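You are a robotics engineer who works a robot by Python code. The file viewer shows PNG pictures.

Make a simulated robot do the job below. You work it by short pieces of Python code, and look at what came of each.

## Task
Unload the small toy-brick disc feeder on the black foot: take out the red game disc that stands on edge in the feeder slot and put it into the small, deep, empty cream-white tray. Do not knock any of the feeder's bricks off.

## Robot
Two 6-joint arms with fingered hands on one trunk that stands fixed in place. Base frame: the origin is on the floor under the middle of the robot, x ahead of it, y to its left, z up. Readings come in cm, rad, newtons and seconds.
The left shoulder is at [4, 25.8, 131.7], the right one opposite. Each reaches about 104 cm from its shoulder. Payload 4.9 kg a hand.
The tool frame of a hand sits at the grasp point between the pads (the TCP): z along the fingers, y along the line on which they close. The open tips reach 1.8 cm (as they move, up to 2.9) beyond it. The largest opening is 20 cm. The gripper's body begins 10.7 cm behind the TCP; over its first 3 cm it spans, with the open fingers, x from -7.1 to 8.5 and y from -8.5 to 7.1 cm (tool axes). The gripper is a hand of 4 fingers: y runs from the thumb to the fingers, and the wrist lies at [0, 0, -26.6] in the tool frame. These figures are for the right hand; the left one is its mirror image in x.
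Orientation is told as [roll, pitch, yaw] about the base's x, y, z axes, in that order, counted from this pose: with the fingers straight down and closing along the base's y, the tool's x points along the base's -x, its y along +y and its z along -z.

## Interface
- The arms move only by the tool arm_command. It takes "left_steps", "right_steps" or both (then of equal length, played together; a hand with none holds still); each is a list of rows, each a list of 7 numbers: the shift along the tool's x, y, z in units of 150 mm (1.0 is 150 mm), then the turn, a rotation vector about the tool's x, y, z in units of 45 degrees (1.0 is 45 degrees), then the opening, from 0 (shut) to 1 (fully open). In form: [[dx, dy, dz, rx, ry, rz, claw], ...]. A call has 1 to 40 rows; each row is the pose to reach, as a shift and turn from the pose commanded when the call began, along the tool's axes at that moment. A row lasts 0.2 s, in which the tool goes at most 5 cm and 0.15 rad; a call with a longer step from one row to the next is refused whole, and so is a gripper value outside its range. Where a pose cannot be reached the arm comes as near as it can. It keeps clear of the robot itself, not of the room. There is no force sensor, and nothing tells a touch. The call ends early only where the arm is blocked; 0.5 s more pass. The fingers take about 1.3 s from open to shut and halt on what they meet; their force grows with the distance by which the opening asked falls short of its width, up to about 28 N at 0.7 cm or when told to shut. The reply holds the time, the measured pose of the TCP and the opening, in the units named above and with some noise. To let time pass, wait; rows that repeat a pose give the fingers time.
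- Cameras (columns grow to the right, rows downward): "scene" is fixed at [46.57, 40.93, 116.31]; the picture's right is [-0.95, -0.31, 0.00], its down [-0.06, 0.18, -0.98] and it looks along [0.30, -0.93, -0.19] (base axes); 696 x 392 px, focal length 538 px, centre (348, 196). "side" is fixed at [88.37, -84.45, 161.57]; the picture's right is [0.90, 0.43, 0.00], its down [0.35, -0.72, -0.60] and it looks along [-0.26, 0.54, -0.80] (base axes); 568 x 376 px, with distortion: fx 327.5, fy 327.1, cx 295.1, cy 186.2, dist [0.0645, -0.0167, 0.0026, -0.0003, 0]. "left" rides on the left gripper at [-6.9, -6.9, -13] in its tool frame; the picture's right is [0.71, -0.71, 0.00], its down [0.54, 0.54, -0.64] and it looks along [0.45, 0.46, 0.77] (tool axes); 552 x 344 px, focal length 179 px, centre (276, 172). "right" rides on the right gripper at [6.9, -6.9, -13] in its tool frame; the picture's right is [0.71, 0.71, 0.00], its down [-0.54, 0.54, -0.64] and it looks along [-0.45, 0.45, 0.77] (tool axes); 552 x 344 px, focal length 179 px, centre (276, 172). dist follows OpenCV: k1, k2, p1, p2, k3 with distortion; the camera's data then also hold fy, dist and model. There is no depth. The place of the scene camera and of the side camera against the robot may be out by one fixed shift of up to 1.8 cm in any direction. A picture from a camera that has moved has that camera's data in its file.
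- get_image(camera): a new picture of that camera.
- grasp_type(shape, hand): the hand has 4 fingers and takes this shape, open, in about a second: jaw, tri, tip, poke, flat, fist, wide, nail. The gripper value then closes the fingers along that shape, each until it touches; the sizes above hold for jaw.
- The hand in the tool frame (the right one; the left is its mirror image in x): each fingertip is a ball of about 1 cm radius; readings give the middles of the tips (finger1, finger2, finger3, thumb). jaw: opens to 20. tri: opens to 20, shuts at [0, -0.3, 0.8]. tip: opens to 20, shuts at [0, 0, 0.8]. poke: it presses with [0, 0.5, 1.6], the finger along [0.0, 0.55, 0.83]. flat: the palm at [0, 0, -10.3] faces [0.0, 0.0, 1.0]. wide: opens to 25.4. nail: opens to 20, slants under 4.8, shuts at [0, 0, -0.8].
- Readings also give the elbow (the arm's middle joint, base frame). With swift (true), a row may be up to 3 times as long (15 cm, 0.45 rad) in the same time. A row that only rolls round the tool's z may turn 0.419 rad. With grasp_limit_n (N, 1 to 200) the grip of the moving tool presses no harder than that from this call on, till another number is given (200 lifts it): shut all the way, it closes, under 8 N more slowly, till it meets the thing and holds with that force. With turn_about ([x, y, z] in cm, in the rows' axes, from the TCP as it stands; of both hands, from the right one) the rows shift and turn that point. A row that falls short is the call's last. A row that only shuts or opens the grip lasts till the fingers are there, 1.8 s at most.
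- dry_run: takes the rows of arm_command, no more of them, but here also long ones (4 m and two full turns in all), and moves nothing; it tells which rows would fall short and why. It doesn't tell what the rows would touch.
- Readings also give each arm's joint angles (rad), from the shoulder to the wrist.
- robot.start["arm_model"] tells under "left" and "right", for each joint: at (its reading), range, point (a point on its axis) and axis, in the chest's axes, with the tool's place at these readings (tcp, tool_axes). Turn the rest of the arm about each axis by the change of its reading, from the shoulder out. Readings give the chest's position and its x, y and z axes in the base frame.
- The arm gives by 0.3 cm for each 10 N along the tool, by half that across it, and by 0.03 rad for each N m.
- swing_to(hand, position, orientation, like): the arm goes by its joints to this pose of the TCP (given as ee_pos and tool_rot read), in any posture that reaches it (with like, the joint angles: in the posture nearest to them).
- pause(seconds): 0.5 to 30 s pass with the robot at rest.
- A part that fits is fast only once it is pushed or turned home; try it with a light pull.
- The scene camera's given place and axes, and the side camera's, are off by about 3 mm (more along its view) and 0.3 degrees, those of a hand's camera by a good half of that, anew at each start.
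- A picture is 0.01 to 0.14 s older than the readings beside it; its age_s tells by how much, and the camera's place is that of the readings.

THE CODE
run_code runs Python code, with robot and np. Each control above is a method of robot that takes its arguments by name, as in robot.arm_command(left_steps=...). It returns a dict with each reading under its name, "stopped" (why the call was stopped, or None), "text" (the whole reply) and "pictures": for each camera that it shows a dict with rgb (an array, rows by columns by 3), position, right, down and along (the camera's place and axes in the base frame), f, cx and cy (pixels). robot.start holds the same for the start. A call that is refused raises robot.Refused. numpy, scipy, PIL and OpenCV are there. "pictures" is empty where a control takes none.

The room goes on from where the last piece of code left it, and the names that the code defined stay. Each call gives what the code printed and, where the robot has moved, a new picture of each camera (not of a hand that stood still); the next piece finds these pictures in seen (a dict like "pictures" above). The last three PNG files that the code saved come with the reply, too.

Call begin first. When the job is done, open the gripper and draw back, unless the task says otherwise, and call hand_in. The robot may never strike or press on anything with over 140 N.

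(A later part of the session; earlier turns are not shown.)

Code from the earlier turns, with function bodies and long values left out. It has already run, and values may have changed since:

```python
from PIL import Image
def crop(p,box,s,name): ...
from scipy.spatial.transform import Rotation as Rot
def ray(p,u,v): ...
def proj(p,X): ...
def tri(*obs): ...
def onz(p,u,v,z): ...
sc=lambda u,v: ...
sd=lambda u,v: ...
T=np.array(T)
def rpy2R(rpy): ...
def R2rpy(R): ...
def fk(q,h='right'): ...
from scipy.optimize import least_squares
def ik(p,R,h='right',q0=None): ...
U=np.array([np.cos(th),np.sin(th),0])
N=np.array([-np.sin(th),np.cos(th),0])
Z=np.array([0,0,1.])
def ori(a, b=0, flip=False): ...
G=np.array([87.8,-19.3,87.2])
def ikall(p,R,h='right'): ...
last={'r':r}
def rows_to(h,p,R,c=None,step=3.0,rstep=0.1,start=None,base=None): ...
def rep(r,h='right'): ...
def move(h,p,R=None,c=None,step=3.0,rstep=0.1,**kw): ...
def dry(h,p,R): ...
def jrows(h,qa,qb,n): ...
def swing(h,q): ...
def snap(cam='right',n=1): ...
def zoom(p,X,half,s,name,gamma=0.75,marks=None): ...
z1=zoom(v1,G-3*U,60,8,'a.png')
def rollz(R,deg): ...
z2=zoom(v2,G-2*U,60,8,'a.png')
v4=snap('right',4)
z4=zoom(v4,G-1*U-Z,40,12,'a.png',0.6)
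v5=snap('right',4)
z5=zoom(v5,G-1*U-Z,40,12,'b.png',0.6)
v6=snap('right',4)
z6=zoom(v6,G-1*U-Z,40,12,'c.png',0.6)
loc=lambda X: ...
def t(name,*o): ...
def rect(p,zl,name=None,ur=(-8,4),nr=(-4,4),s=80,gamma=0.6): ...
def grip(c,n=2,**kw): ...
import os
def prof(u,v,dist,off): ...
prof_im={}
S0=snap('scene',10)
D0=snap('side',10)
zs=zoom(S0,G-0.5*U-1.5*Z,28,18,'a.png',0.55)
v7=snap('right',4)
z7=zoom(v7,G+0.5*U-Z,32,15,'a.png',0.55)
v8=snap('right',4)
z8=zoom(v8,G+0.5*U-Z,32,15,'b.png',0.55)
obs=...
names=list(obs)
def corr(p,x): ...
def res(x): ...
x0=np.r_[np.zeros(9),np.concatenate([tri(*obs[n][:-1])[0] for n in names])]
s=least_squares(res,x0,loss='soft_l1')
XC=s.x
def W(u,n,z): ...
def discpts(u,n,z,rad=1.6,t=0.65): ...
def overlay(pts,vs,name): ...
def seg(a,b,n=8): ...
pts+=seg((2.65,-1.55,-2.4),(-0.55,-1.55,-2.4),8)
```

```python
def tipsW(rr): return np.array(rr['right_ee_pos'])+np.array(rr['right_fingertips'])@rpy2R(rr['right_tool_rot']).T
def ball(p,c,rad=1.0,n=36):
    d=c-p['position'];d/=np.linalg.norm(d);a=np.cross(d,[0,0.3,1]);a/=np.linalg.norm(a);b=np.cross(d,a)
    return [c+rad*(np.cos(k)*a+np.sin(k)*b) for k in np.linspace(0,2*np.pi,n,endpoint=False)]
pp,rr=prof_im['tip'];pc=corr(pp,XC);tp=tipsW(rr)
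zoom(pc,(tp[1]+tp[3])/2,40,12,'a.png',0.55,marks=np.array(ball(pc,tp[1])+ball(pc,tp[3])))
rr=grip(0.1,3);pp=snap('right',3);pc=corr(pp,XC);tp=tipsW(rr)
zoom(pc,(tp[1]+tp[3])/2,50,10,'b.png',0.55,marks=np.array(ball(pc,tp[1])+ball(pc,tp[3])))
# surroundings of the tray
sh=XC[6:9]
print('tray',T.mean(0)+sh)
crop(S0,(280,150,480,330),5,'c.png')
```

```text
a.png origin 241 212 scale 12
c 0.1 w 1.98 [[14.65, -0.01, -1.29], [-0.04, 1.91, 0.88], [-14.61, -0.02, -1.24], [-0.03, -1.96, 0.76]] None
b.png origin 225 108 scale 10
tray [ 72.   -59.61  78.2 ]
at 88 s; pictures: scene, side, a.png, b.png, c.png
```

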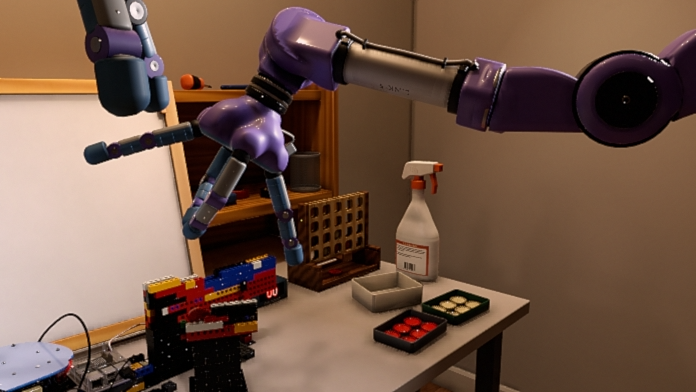

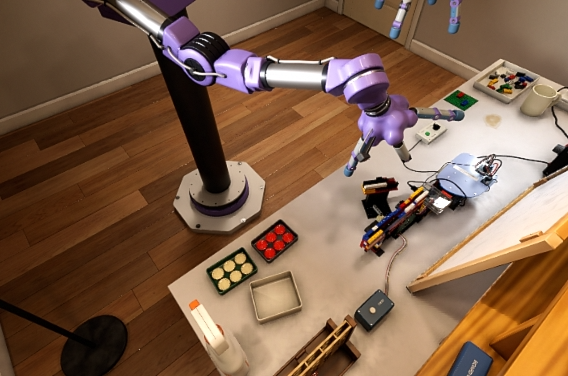

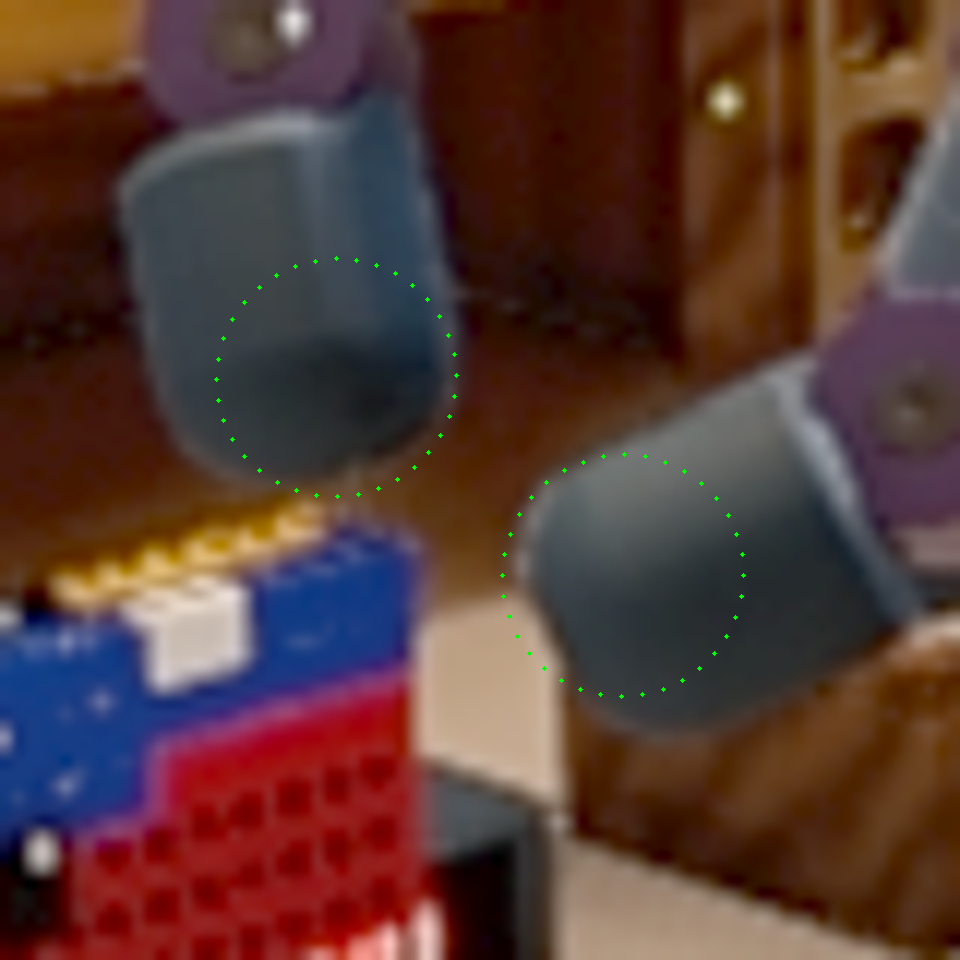

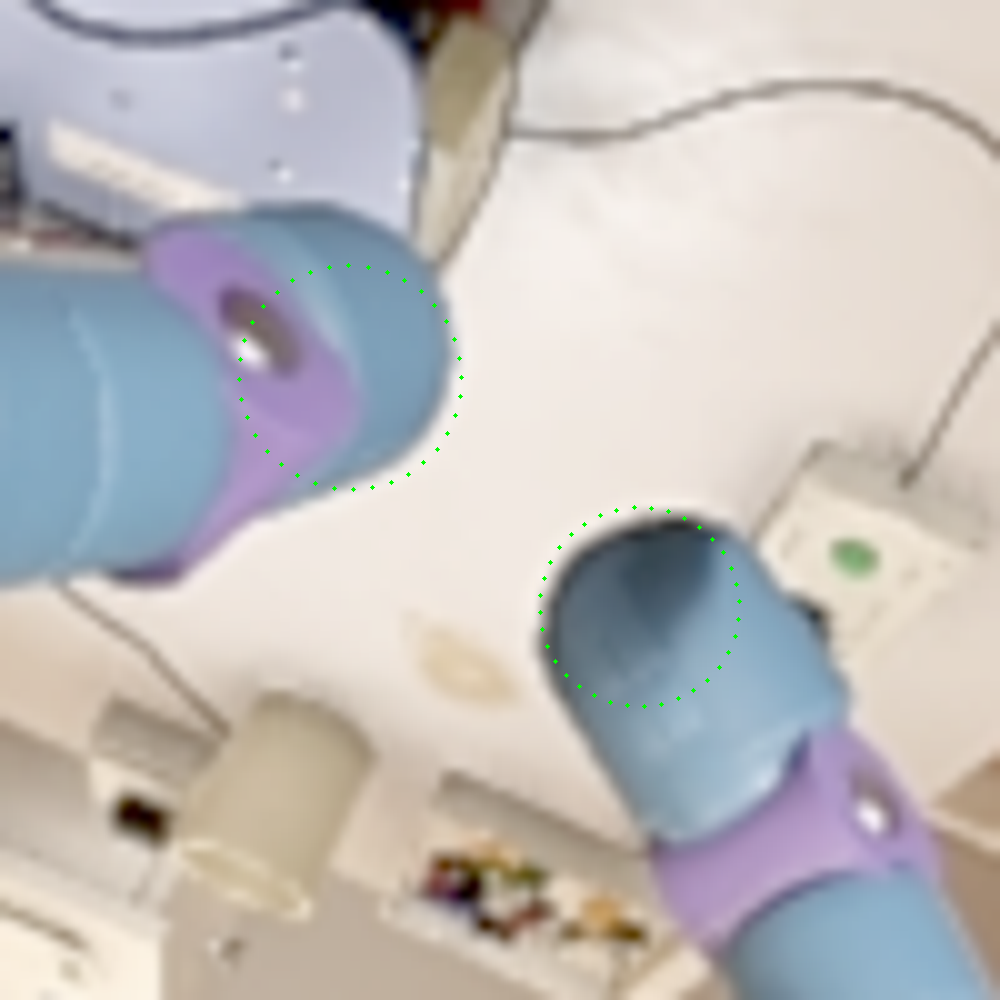

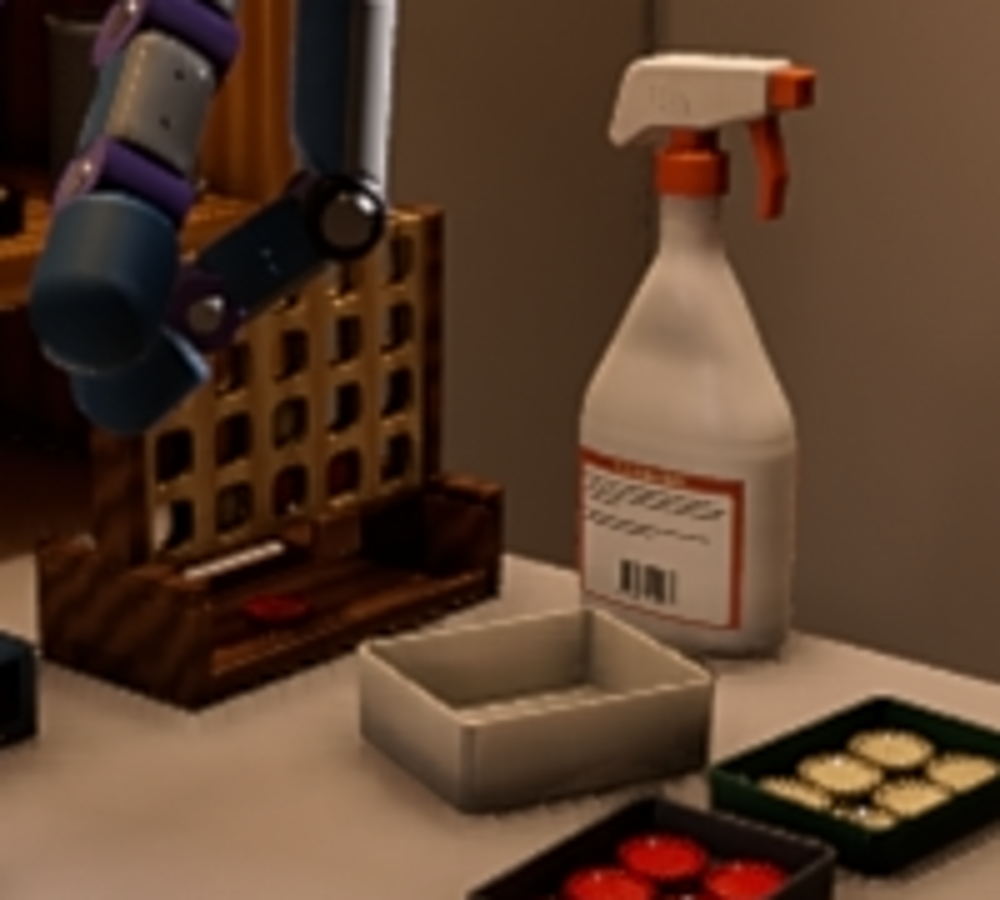

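```python
Sc=corr(S0,XC);Dc=corr(D0,XC)
cz=lambda x,y,z:onz(Sc,280+x/5,150+y/5,z)
print('bottle front',cz(700,660,74.25),'L',cz(580,610,74.25),'R',cz(790,632,74.25))
print('bottle neck',tri((Sc,280+692/5,150+55/5),(Dc,207,325)))
print('c4',cz(195,708,74.25),cz(500,595,74.25),cz(40,665,74.25))
print('c4 top',tri((Sc,303,204),(Dc,350,319)))
TC=T.mean(0)+sh
bot=np.array([66.5,-78.]);c4a=cz(195,708,74.25)[:2];c4b=cz(500,595,74.25)[:2]
q=np.array(last['r']['right_joint angles'])
def oriT(az,tilt,yaw):
    # tool z leans by tilt toward azimuth az; tool x has heading yaw
    z=np.array([np.cos(np.radians(az))*np.sin(np.radians(tilt)),np.sin(np.radians(az))*np.sin(np.radians(tilt)),-np.cos(np.radians(tilt))])
    h=np.array([np.cos(np.radians(yaw)),np.sin(np.radians(yaw)),0]);x=h-Z*(h@z)/z[2];x/=np.linalg.norm(x)
    return np.stack([x,np.cross(z,x),z],1)
pr=np.array([TC[0]-0.5,TC[1]+0.5,78.0])
for az,tilt,yaw in [(-27,15,243),(-27,20,243),(-50,20,220),(-50,25,220),(-60,25,210),(-60,30,210),(-40,20,215),(-40,20,205),(-60,25,30)]:
    R=oriT(az,tilt,yaw);qq,e=ik(pr,R,'right',[0.6,0.5,0,0.5,0.5,-1.2,-1.5])
    f=[pr+R@np.array([sg*14.6,0,-1.3]) for sg in (1,-1)]
    print(az,tilt,yaw,qq,round(e,2),f,'cam',pr+R@np.array([6.9,-6.9,-13]))
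```

```text
bottle front [ 67.57 -72.85  74.25] L [ 74.27 -77.85  74.25] R [ 64.29 -77.85  74.25]
bottle neck (array([ 68.82, -75.84, 101.4 ]), [0.38, 0.38])
c4 [ 87.09 -60.25  74.25] [ 78.45 -78.8   74.25] [ 95.6  -63.02  74.25]
c4 top (array([ 90.81, -61.53,  92.95]), [0.2, 0.2])
-27 15 243 [ 0.71  0.46  0.    0.77  0.74 -1.51 -2.55] 0.0 [array([ 64.57, -71.97,  79.26]), array([ 77.83, -45.95,  79.26])] cam [ 71.31 -66.76  92.34]
-27 20 243 [ 0.6   0.47  0.    0.91  0.73 -1.45 -2.52] 0.0 [array([ 64.47, -71.92,  79.22]), array([ 77.73, -45.9 ,  79.22])] cam [ 70.18 -66.19  92.58]
-50 20 220 [ 0.66  0.41  0.    0.85  0.55 -1.51 -2.06] 0.0 [array([ 60.03, -68.16,  79.22]), array([ 82.4 , -49.39,  79.22])] cam [ 67.52 -65.11  92.58]
-50 25 220 [ 0.59  0.4   0.    0.95  0.48 -1.46 -2.03] 0.0 [array([ 59.96, -68.08,  79.18]), array([ 82.33, -49.31,  79.18])] cam [ 66.7  -64.13  92.7 ]
-60 25 210 [ 0.64  0.37  0.    0.88  0.4  -1.5  -1.84] 0.0 [array([ 58.58, -65.94,  79.18]), array([ 83.87, -51.34,  79.18])] cam [ 65.9  -63.22  92.7 ]
-60 30 210 [ 0.59  0.35  0.    0.95  0.3  -1.46 -1.8 ] 0.0 [array([ 58.53, -65.85,  79.13]), array([ 83.82, -51.25,  79.13])] cam [ 65.26 -62.11  92.71]
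-40 20 215 [ 0.63  0.44  0.    0.89  0.63 -1.48 -1.98] 0.0 [array([ 59.25, -67.17,  77.85]), array([ 83.07, -50.49,  80.59])] cam [ 66.03 -65.65  91.84]
-40 20 205 [ 0.63  0.44  0.    0.89  0.63 -1.48 -1.8 ] 0.0 [array([ 58.08, -64.93,  77.  ]), array([ 84.24, -52.73,  81.44])] cam [ 64.39 -65.22  91.28]
-60 25 30 [ 0.64  0.37  0.    0.88  0.4  -1.5   1.3 ] 0.0 [array([ 83.87, -51.34,  79.18]), array([ 58.58, -65.94,  79.18])] cam [ 71.6  -45.49  86.87]
at 88 s; pictures: none, as the robot has not moved
```

```python
RG=ori(33,0,True)
def tcp_for(u,n,z,R=RG): return W(u,n,z)-0.8*R[:,2]
print(ik(tcp_for(1.95,-0.42,-0.65),RG,'right',[1,0,0,0.5,0.8,-1.3,1.2]))
r=move('right',G+[0,0,12]+1*U,rollz(ori(32),90),rstep=0.14)
r=move('right',tcp_for(1.95,-0.42,11),RG,rstep=0.14)
for c in [0.08,0.06,0.04,0.02]:
    grip(c,2,grasp_limit_n=5)
grip(0.08,2);t0=last['r']['time']
grip(0.0,1);print(last['r']['time']-t0)
rr=robot.pause(seconds=1);print(rr['right_width'],rr['right_fingertips'])
grip(0.08,3)
rr=robot.pause(seconds=0.5);print(rr['right_width'],rr['right_fingertips'])
```

```text
(array([ 1.07,  0.02,  0.  ,  0.4 ,  0.73, -1.21,  1.14]), np.float64(5.821115182120804e-14))
right pos [88.7, -18.73, 99.27] rot [0.563, -0.002, -0.948] w 1.98 q [1.03, 0.017, 0.0, 0.784, 0.822, -1.618, -0.15] stopped None
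right pos [89.34, -18.81, 99.08] rot [0.003, 0.582, -2.517] w 1.98 q [1.045, 0.023, 0.0, 0.745, 0.82, -1.571, 1.388] stopped None
c 0.08 w 1.78 [[13.77, -0.06, -0.66], [0.02, 1.22, 0.5], [-13.75, 0.02, -0.73], [0.0, -1.39, 0.64]] None
c 0.06 w 1.17 [[14.59, 0.01, -1.28], [0.04, 1.48, 0.82], [-14.6, 0.01, -1.36], [0.05, -1.61, 0.79]] None
c 0.04 w 1.07 [[13.97, 0.03, -0.94], [0.06, 0.93, 0.5], [-14.02, 0.04, -0.89], [0.01, -1.12, 0.61]] None
c 0.02 w 0.38 [[14.28, -0.04, -1.0], [0.04, 1.16, 0.89], [-14.44, 0.0, -1.21], [0.04, -1.17, 0.82]] None
c 0.08 w 1.52 [[13.72, -0.01, -0.56], [-0.01, 1.86, 0.86], [-14.38, -0.06, -1.0], [-0.01, -1.71, 0.82]] None
c 0.0 w 0.0 [[13.72, -0.01, -0.56], [-0.05, 0.88, 0.76], [-14.1, 0.06, -0.94], [-0.03, -0.74, 0.8]] None
1.1000000000000085
0.0 [[12.08, 0.07, 0.31], [-0.05, 0.88, 0.76], [-12.13, 0.07, 0.38], [-0.03, -0.74, 0.8]]
c 0.08 w 1.73 [[14.58, 0.03, -1.32], [0.02, 1.81, 0.83], [-14.6, -0.03, -1.3], [0.02, -1.77, 0.81]] None
1.73 [[14.58, 0.03, -1.32], [0.02, 1.81, 0.83], [-14.6, -0.03, -1.3], [0.02, -1.77, 0.81]]
at 103 s; pictures: scene, right, side
```

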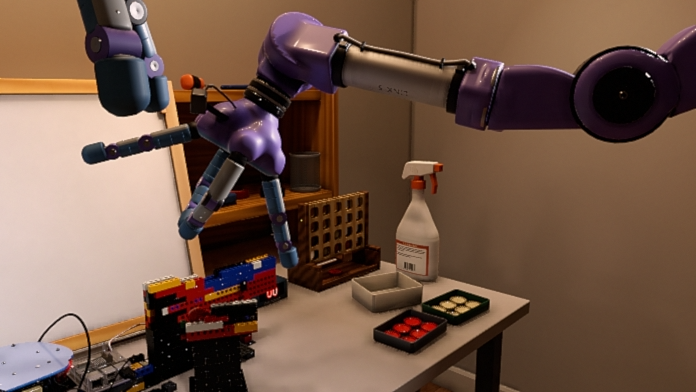

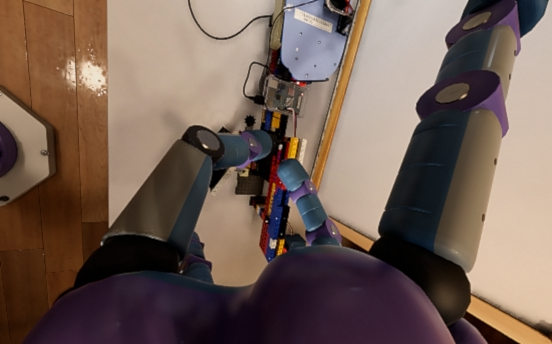

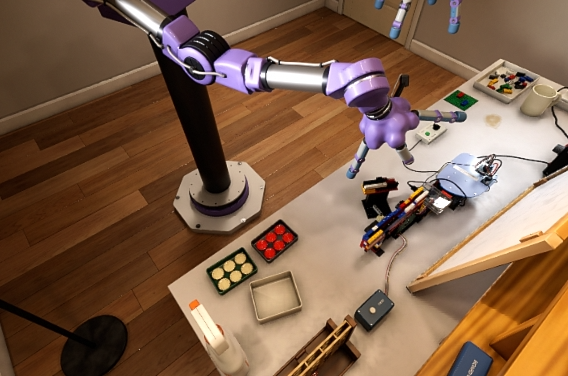

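```python
def watch(n,dt=0.5):
    for i in range(n):
        rr=robot.pause(seconds=dt);print('   ',rr['time'],rr['right_width'],rr['right_fingertips'])
    return rr
for lim in [5,3]:
    print('limit',lim)
    grip(0.0,1,grasp_limit_n=lim);watch(6)
    if lim==5: pz=snap('scene',2)
    grip(0.1,3);watch(1)
print('step');grip(0.08,2);watch(3)
crop(pz,(70,60,330,330),3,'a.png')
```

```text
limit 5
c 0.0 w 0.01 [[13.84, 0.02, -0.74], [-0.01, 0.83, 0.78], [-13.91, 0.07, -0.66], [0.03, -0.62, 0.81]] None
    104.6 0.01 [[12.69, -0.03, 0.05], [-0.01, 0.83, 0.78], [-12.74, -0.02, 0.08], [0.03, -0.62, 0.81]]
    105.1 0.01 [[12.04, 0.02, 0.31], [-0.01, 0.83, 0.78], [-12.95, 0.05, -0.14], [0.03, -0.62, 0.81]]
    105.7 0.01 [[12.04, 0.02, 0.31], [-0.01, 0.83, 0.78], [-13.12, 0.04, -0.09], [0.03, -0.62, 0.81]]
    106.2 0.01 [[12.04, 0.02, 0.31], [-0.01, 0.83, 0.78], [-13.12, 0.04, -0.09], [0.03, -0.62, 0.81]]
    106.7 0.01 [[12.04, 0.02, 0.31], [-0.01, 0.83, 0.78], [-13.12, 0.04, -0.09], [0.03, -0.62, 0.81]]
    107.2 0.01 [[12.04, 0.02, 0.31], [-0.01, 0.83, 0.78], [-13.12, 0.04, -0.09], [0.03, -0.62, 0.81]]
c 0.1 w 2.09 [[14.62, -0.03, -1.3], [-0.07, 1.99, 0.82], [-14.65, 0.01, -1.27], [0.01, -1.98, 0.8]] None
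    109.0 2.09 [[14.62, -0.03, -1.3], [-0.07, 1.99, 0.82], [-14.65, 0.01, -1.27], [0.01, -1.98, 0.8]]
limit 3
c 0.0 w 0.01 [[14.08, 0.01, -0.74], [-0.01, 0.83, 0.88], [-13.99, 0.0, -0.75], [0.02, -0.81, 0.85]] None
    110.8 0.01 [[13.26, 0.01, -0.34], [-0.01, 0.83, 0.88], [-13.34, -0.08, -0.29], [0.02, -0.81, 0.85]]
    111.4 0.01 [[13.26, 0.01, -0.34], [-0.01, 0.83, 0.88], [-13.2, -0.01, -0.16], [0.02, -0.81, 0.85]]
    111.9 0.01 [[13.26, 0.01, -0.34], [-0.01, 0.83, 0.88], [-13.2, -0.01, -0.16], [0.02, -0.81, 0.85]]
    112.4 0.01 [[13.26, 0.01, -0.34], [-0.01, 0.83, 0.88], [-13.2, -0.01, -0.16], [0.02, -0.81, 0.85]]
    112.9 0.01 [[13.26, 0.01, -0.34], [-0.01, 0.83, 0.88], [-13.2, -0.01, -0.16], [0.02, -0.81, 0.85]]
    113.4 0.01 [[13.26, 0.01, -0.34], [-0.01, 0.83, 0.88], [-13.2, -0.01, -0.16], [0.02, -0.81, 0.85]]
c 0.1 w 1.98 [[14.45, -0.02, -1.23], [-0.05, 1.94, 0.77], [-14.6, 0.01, -1.33], [-0.03, -1.94, 0.85]] None
    115.5 1.98 [[14.58, -0.04, -1.27], [-0.05, 1.94, 0.77], [-14.6, 0.01, -1.33], [-0.03, -1.94, 0.85]]
step
c 0.08 w 1.93 [[13.62, 0.0, -0.48], [0.02, 1.46, 0.65], [-13.32, 0.07, -0.36], [0.08, -1.63, 0.7]] None
    117.3 1.93 [[13.18, -0.03, -0.24], [0.02, 1.46, 0.65], [-13.06, -0.04, -0.19], [0.08, -1.63, 0.7]]
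    117.8 1.93 [[13.18, -0.03, -0.24], [0.02, 1.46, 0.65], [-13.06, -0.04, -0.19], [0.08, -1.63, 0.7]]
    118.3 1.93 [[13.18, -0.03, -0.24], [0.02, 1.46, 0.65], [-13.06, -0.04, -0.19], [0.08, -1.63, 0.7]]
at 118 s; pictures: scene, side, a.png
```

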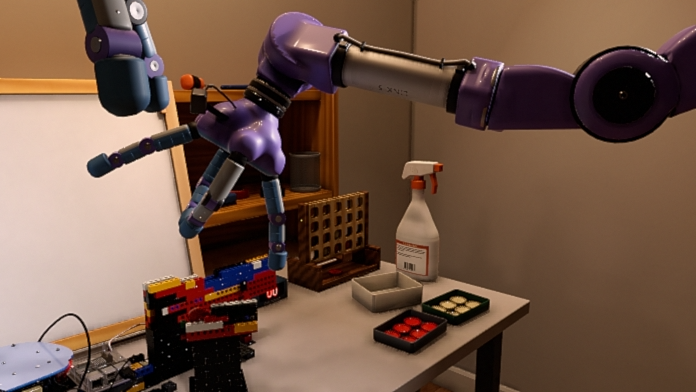

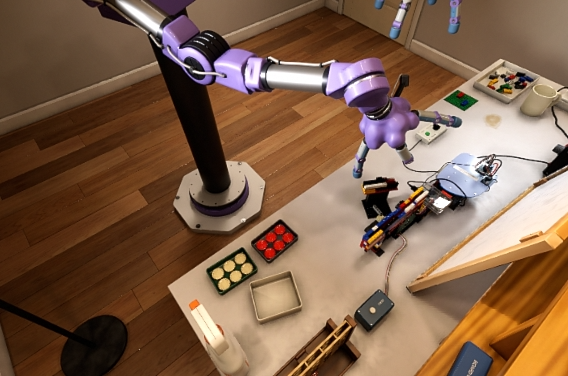

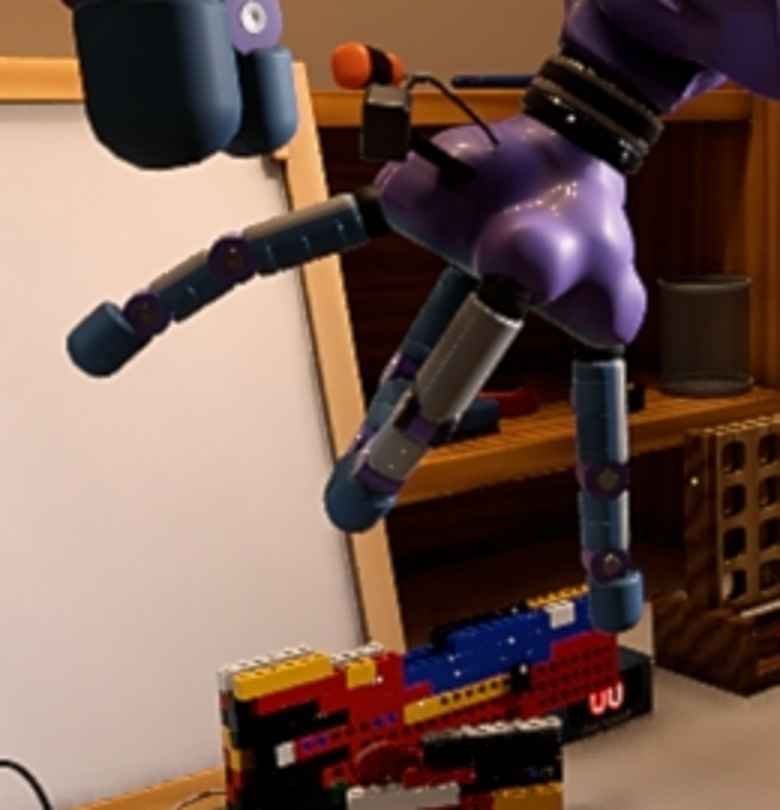

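```python
grip(0.2,1);grip(0.1,2);rr=watch(1)
def look(tag=''):
    rr=robot.pause(seconds=0.5);last['r']=rr
    tp=tipsW(rr);print('tips loc',loc(tp[1]),loc(tp[3]),'splayed',loc(tp[0]),loc(tp[2]),'w',rr['right_width'])
    ps=corr(snap('scene',4),XC);pr_=corr(snap('right',3),XC)
    zoom(ps,W(0.5,0,0),30,16,'a.png',0.55)
    zoom(pr_,W(1.2,-0.4,-0.5),40,12,'b.png',0.6)
    zoom(ps,W(-4,0,0),70,6,'c.png',0.6)
    return ps,pr_,rr
r=move('right',tcp_for(2.05,-0.42,4),RG,step=1.5)
r=move('right',tcp_for(2.05,-0.42,1.2),RG,step=0.6)
L1=look()
```

```text
c 0.2 w 3.96 [[14.49, 0.04, -1.27], [0.02, 3.03, 0.82], [-14.6, -0.01, -1.28], [0.02, -3.02, 0.69]] None
c 0.1 w 1.95 [[14.27, 0.02, -1.0], [0.0, 2.02, 0.87], [-14.18, 0.02, -0.85], [-0.01, -2.04, 0.74]] None
    121.0 1.95 [[14.27, -0.08, -1.14], [0.0, 2.02, 0.87], [-14.42, 0.06, -1.24], [-0.01, -2.04, 0.74]]
right pos [89.46, -18.77, 91.9] rot [0.005, 0.582, -2.511] w 1.95 q [1.03, 0.021, 0.0, 0.595, 0.766, -1.375, 1.248] stopped None
right pos [89.49, -18.87, 89.11] rot [0.005, 0.582, -2.511] w 1.95 q [1.045, 0.019, 0.0, 0.496, 0.747, -1.278, 1.18] stopped None
tips loc [ 2.12 -2.66  1.17] [2.02 1.4  1.26] splayed [12.92 -0.47 10.69] [-11.03  -0.73  -5.11] w 1.95
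a.png origin 174 276 scale 16
b.png origin 222 121 scale 12
c.png origin 167 232 scale 6
at 125 s; pictures: scene, right, side, a.png, b.png, c.png
```

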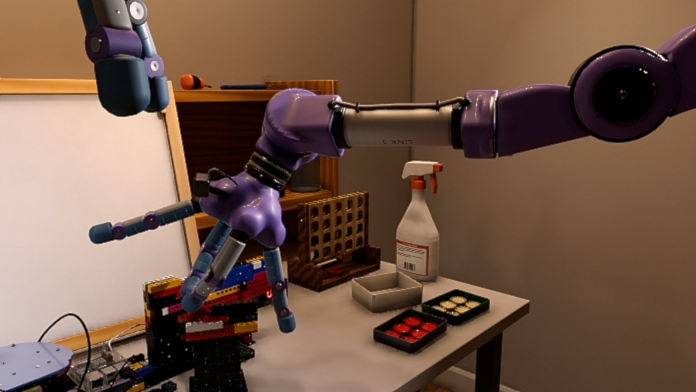

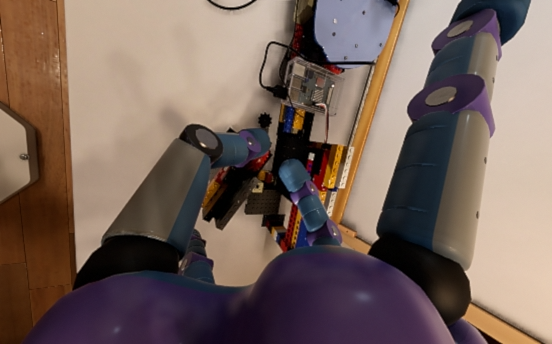

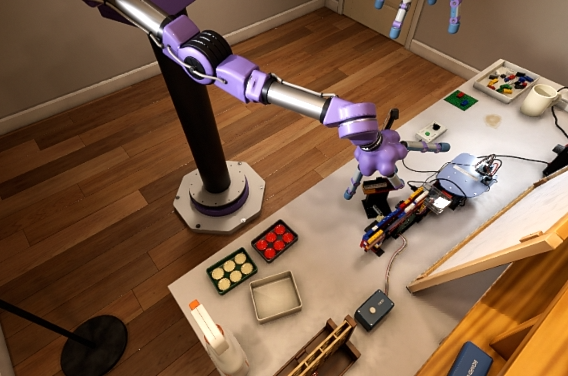

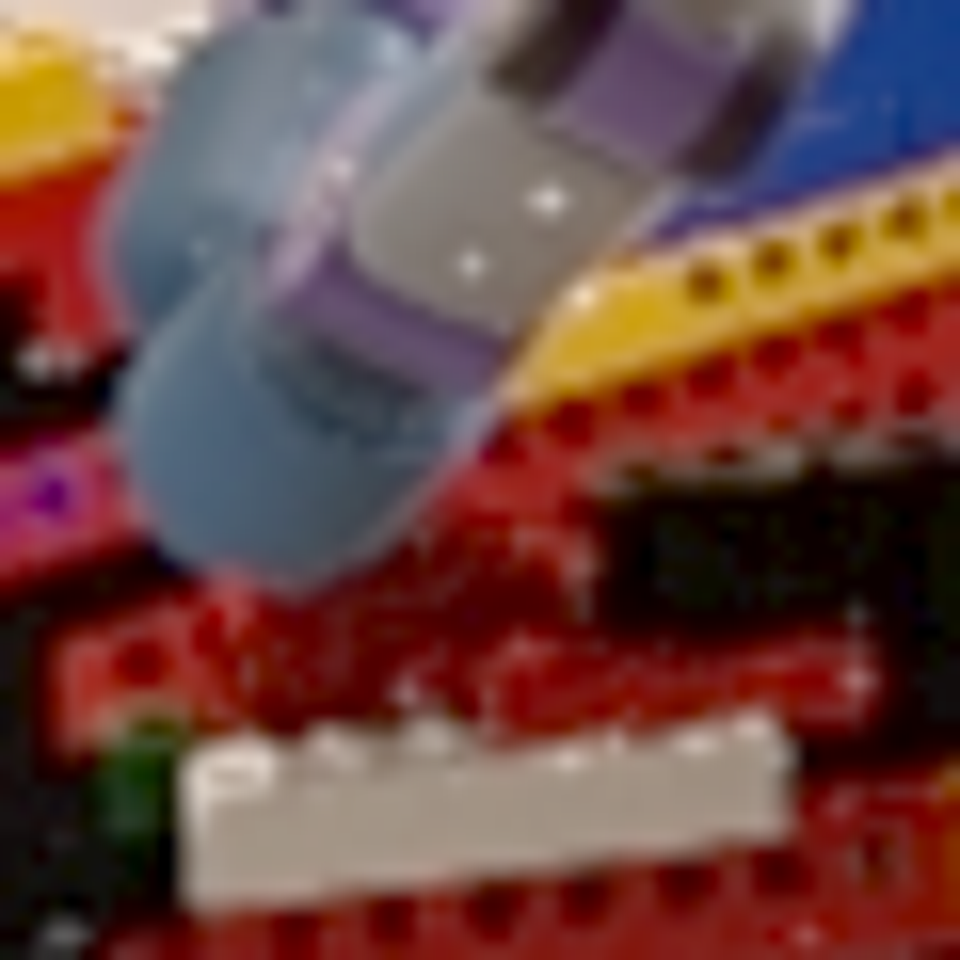

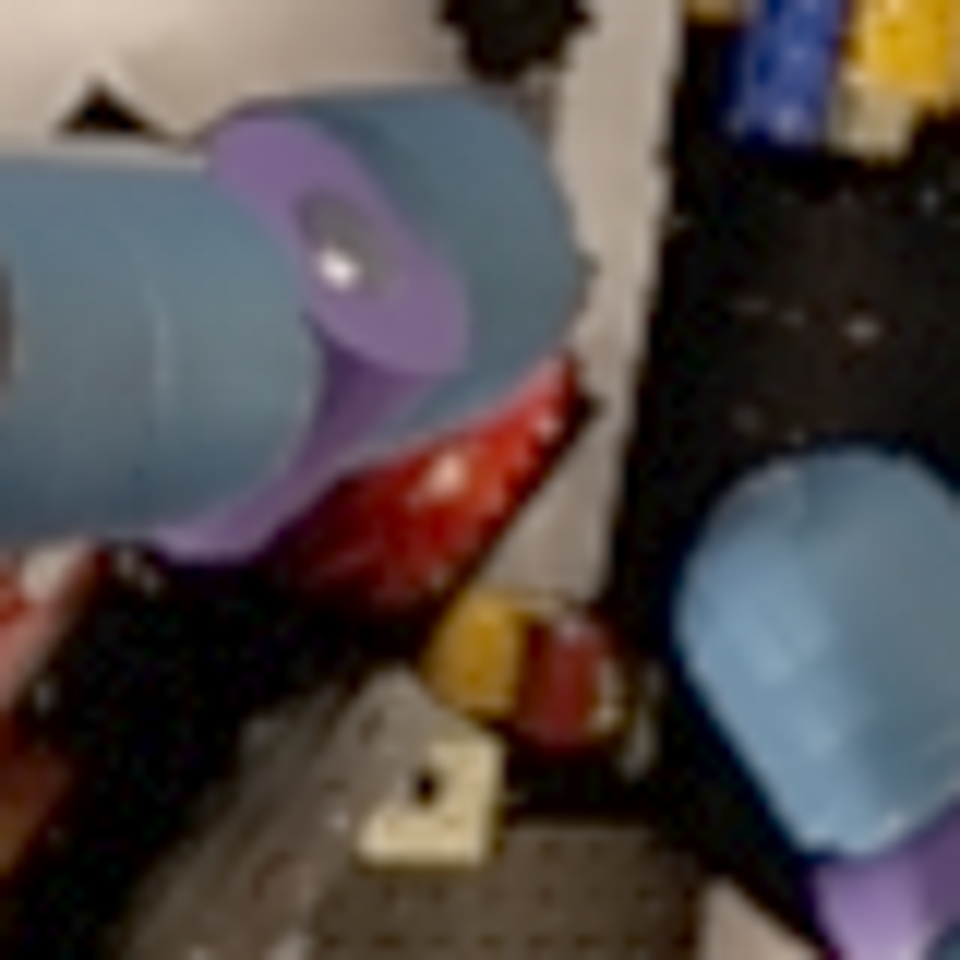

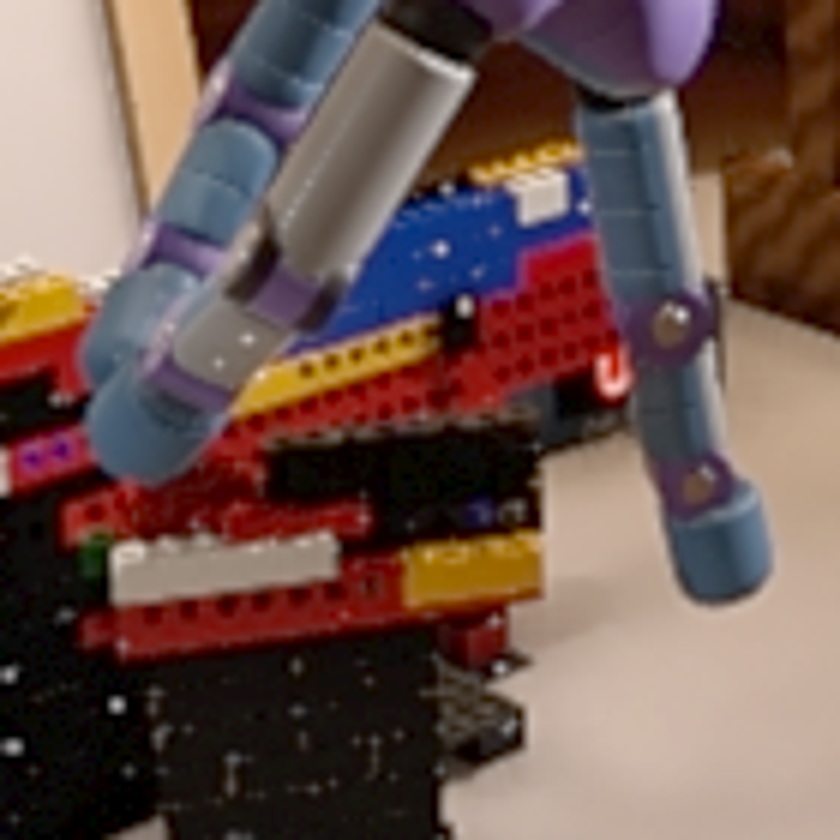

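```python
DISC=discpts(1.13,-0.42,-1.93,1.6,0.62)
def look():
    rr=robot.pause(seconds=0.5);last['r']=rr
    tp=tipsW(rr);print('tips loc',loc(tp[1]),loc(tp[3]),'mid',loc((tp[1]+tp[3])/2),'splayed',loc(tp[2]),'w',rr['right_width'])
    ps=corr(snap('scene',4),XC);pr_=corr(snap('right',3),XC)
    zoom(ps,W(1,0,-0.5),26,18,'a.png',0.55,marks=np.array(ball(ps,tp[1])+ball(ps,tp[3])+list(DISC)+seg((3,1.63,-2.05),(-1.8,1.63,-2.05),12)))
    zoom(pr_,W(1.2,-0.4,-0.5),40,12,'b.png',0.6,marks=np.array(ball(pr_,tp[1])+ball(pr_,tp[3])+list(DISC)))
    return ps,pr_,rr
r=move('right',tcp_for(2.05,-0.25,0.3),RG,step=0.4)
L2=look()
```

```text
right pos [89.32, -18.55, 88.24] rot [0.005, 0.582, -2.513] w 1.95 q [1.049, 0.017, 0.0, 0.464, 0.74, -1.248, 1.161] stopped None
tips loc [ 2.15 -2.3   0.35] [2.05 1.76 0.44] mid [ 2.1  -0.27  0.39] splayed [-11.01  -0.37  -5.93] w 1.95
a.png origin 174 283 scale 18
b.png origin 226 123 scale 12
at 126 s; pictures: scene, right, side, a.png, b.png
```

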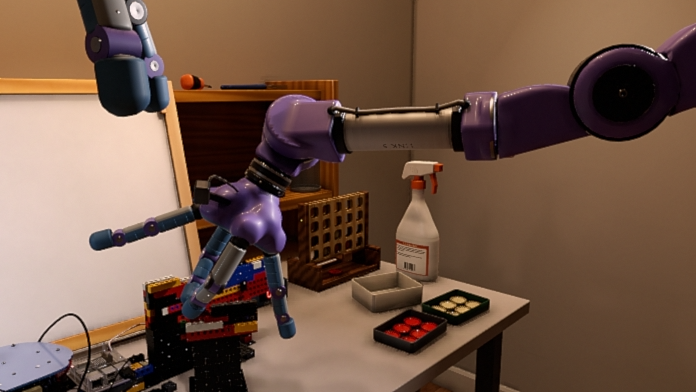

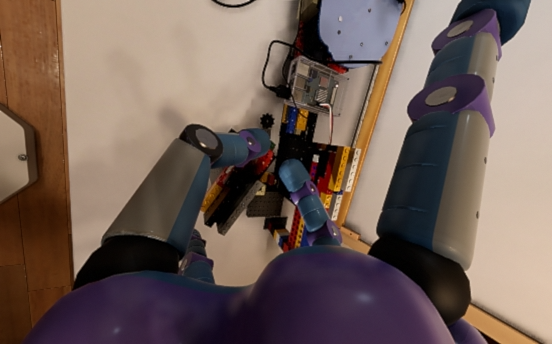

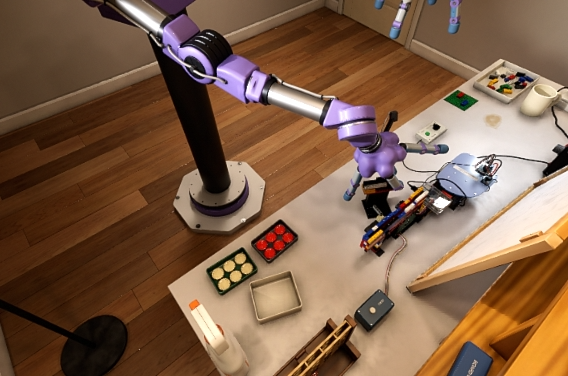

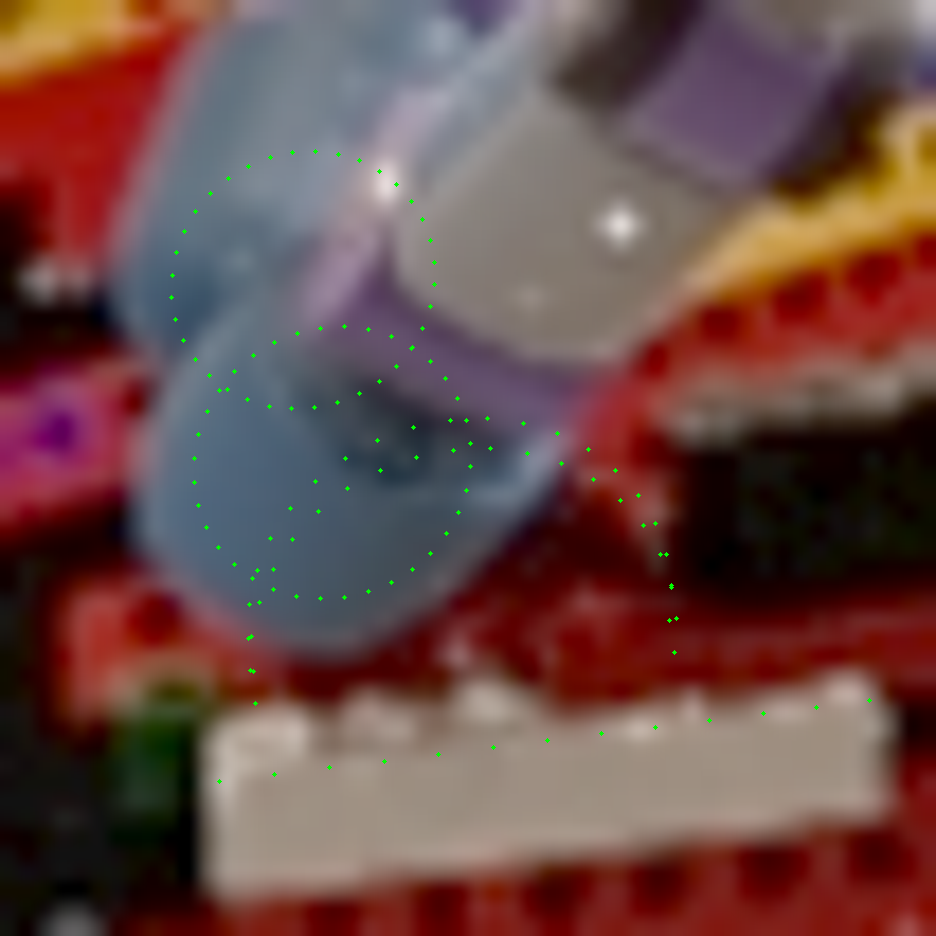

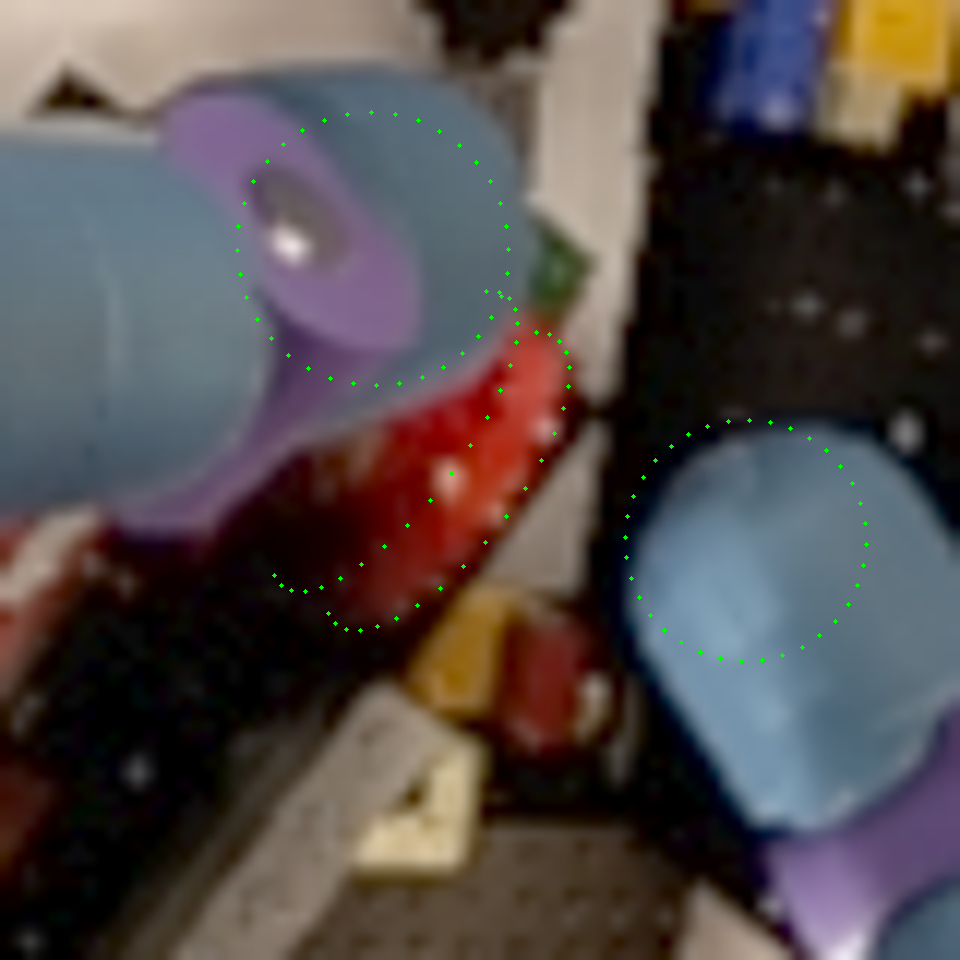

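```python
r=move('right',tcp_for(1.95,-0.36,-0.2),RG,step=0.3)
rr=robot.pause(seconds=0.5);tp=tipsW(rr);print(loc((tp[1]+tp[3])/2))
r=move('right',tcp_for(1.95,-0.36,-0.6),RG,step=0.2)
L3=look()
```

```text
right pos [89.34, -18.74, 87.65] rot [0.003, 0.581, -2.512] w 1.95 q [1.054, 0.019, 0.0, 0.443, 0.738, -1.23, 1.145] stopped None
[ 2.03 -0.45 -0.21]
right pos [89.37, -18.78, 87.34] rot [0.003, 0.583, -2.512] w 1.95 q [1.061, 0.019, 0.0, 0.421, 0.737, -1.211, 1.133] stopped None
tips loc [ 2.07 -2.51 -0.57] [ 1.97  1.55 -0.48] mid [ 2.02 -0.48 -0.52] splayed [-11.08  -0.59  -6.87] w 1.95
a.png origin 174 283 scale 18
b.png origin 229 125 scale 12
at 129 s; pictures: scene, right, side, a.png, b.png
```

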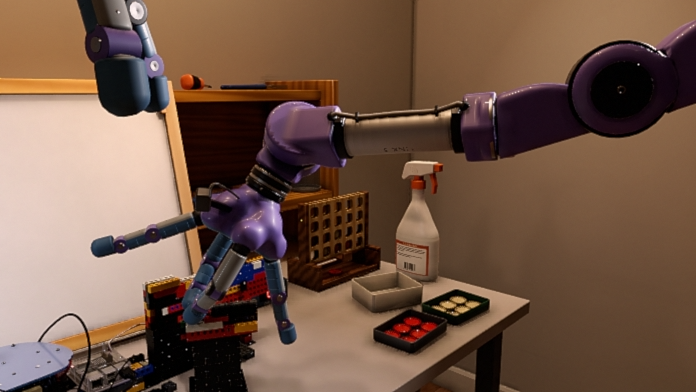

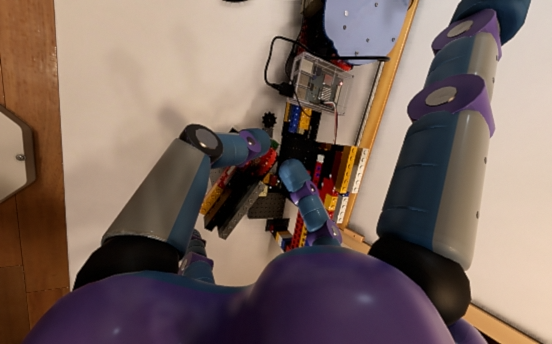

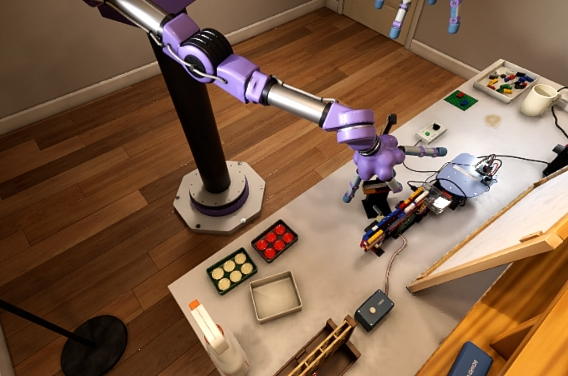

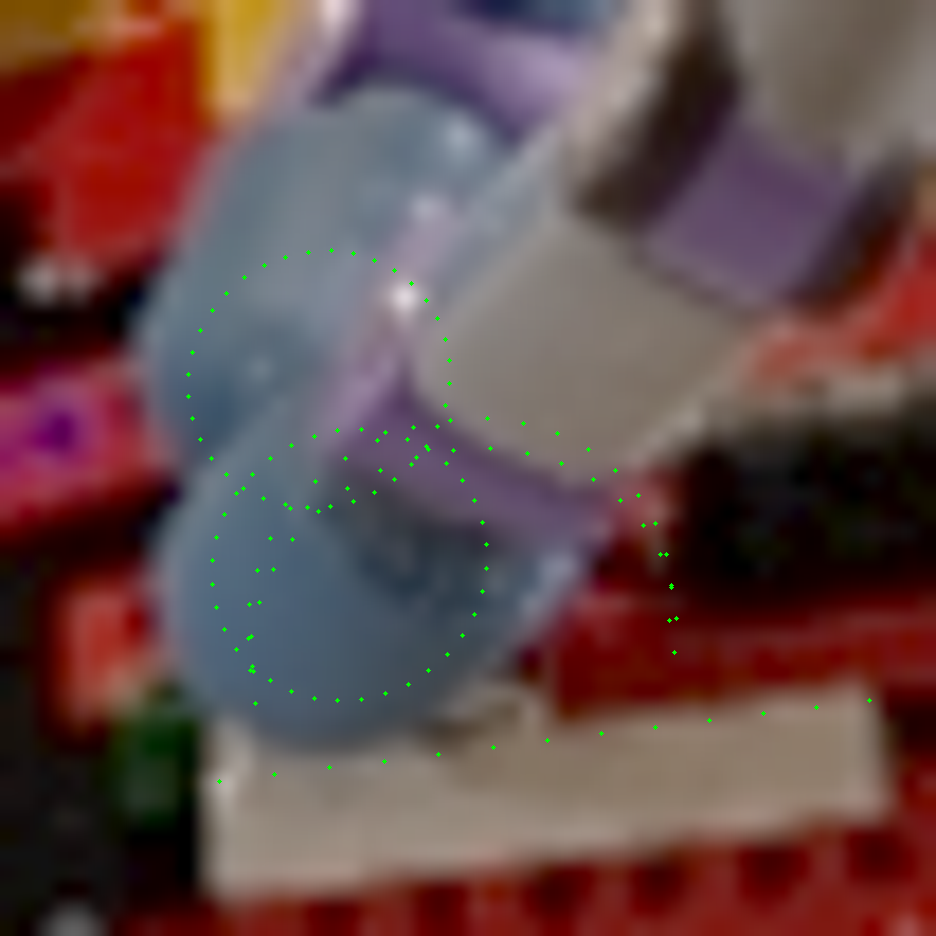

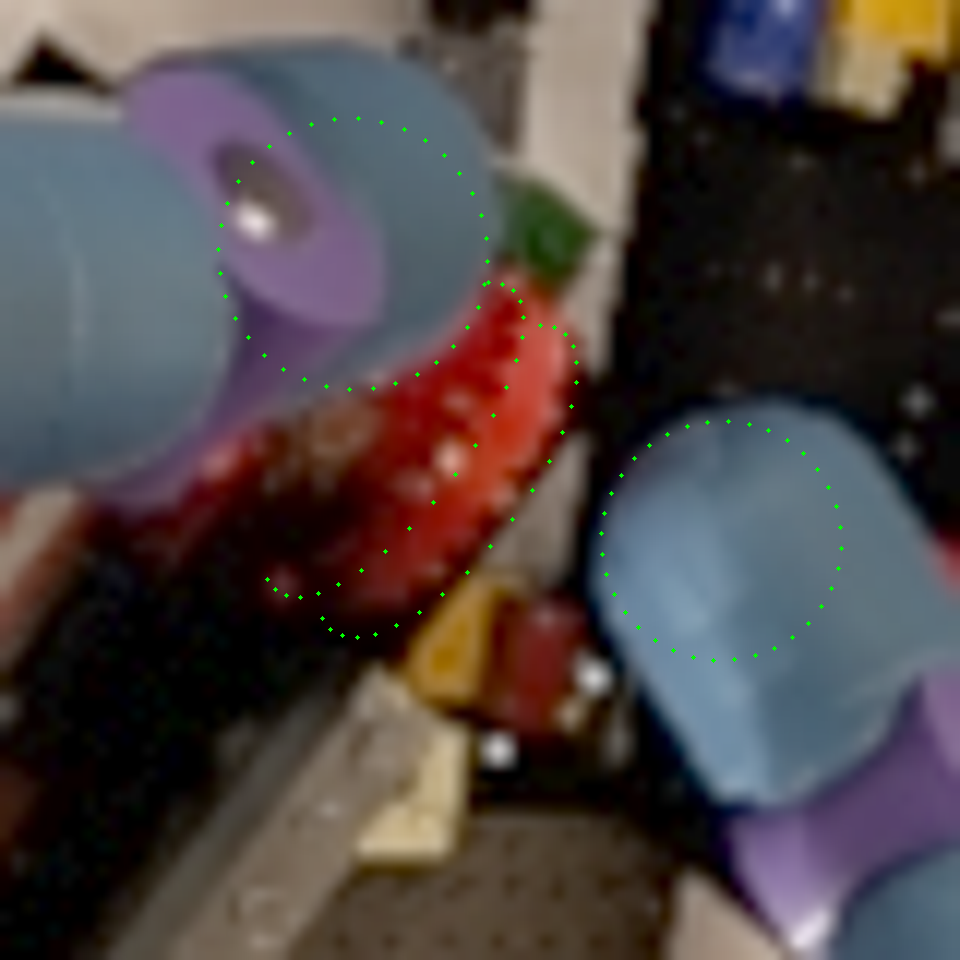

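```python
r=move('right',tcp_for(1.9,-0.28,-0.72),RG,step=0.2)
ms=[]
for i in range(3):
    rr=robot.pause(seconds=0.5);tp=tipsW(rr);ms.append(loc((tp[1]+tp[3])/2))
print(np.array(ms))
grip(0.0,1,grasp_limit_n=3)
L4=look()
```

```text
right pos [89.24, -18.71, 87.08] rot [0.003, 0.583, -2.512] w 1.94 q [1.052, 0.019, 0.0, 0.431, 0.737, -1.215, 1.134] stopped None
[[ 1.96 -0.36 -0.78]
 [ 1.95 -0.36 -0.78]
 [ 1.95 -0.36 -0.78]]
c 0.0 w 0.99 [[13.8, 0.02, -0.67], [0.01, 1.57, 0.92], [-13.93, 0.0, -0.8], [0.07, -1.56, 0.85]] None
tips loc [ 2.04 -1.93 -0.89] [ 2.03  1.2  -0.8 ] mid [ 2.03 -0.37 -0.85] splayed [-9.63 -0.43 -7.16] w 1.07
a.png origin 174 283 scale 18
b.png origin 230 125 scale 12
at 132 s; pictures: scene, right, side, a.png, b.png
```

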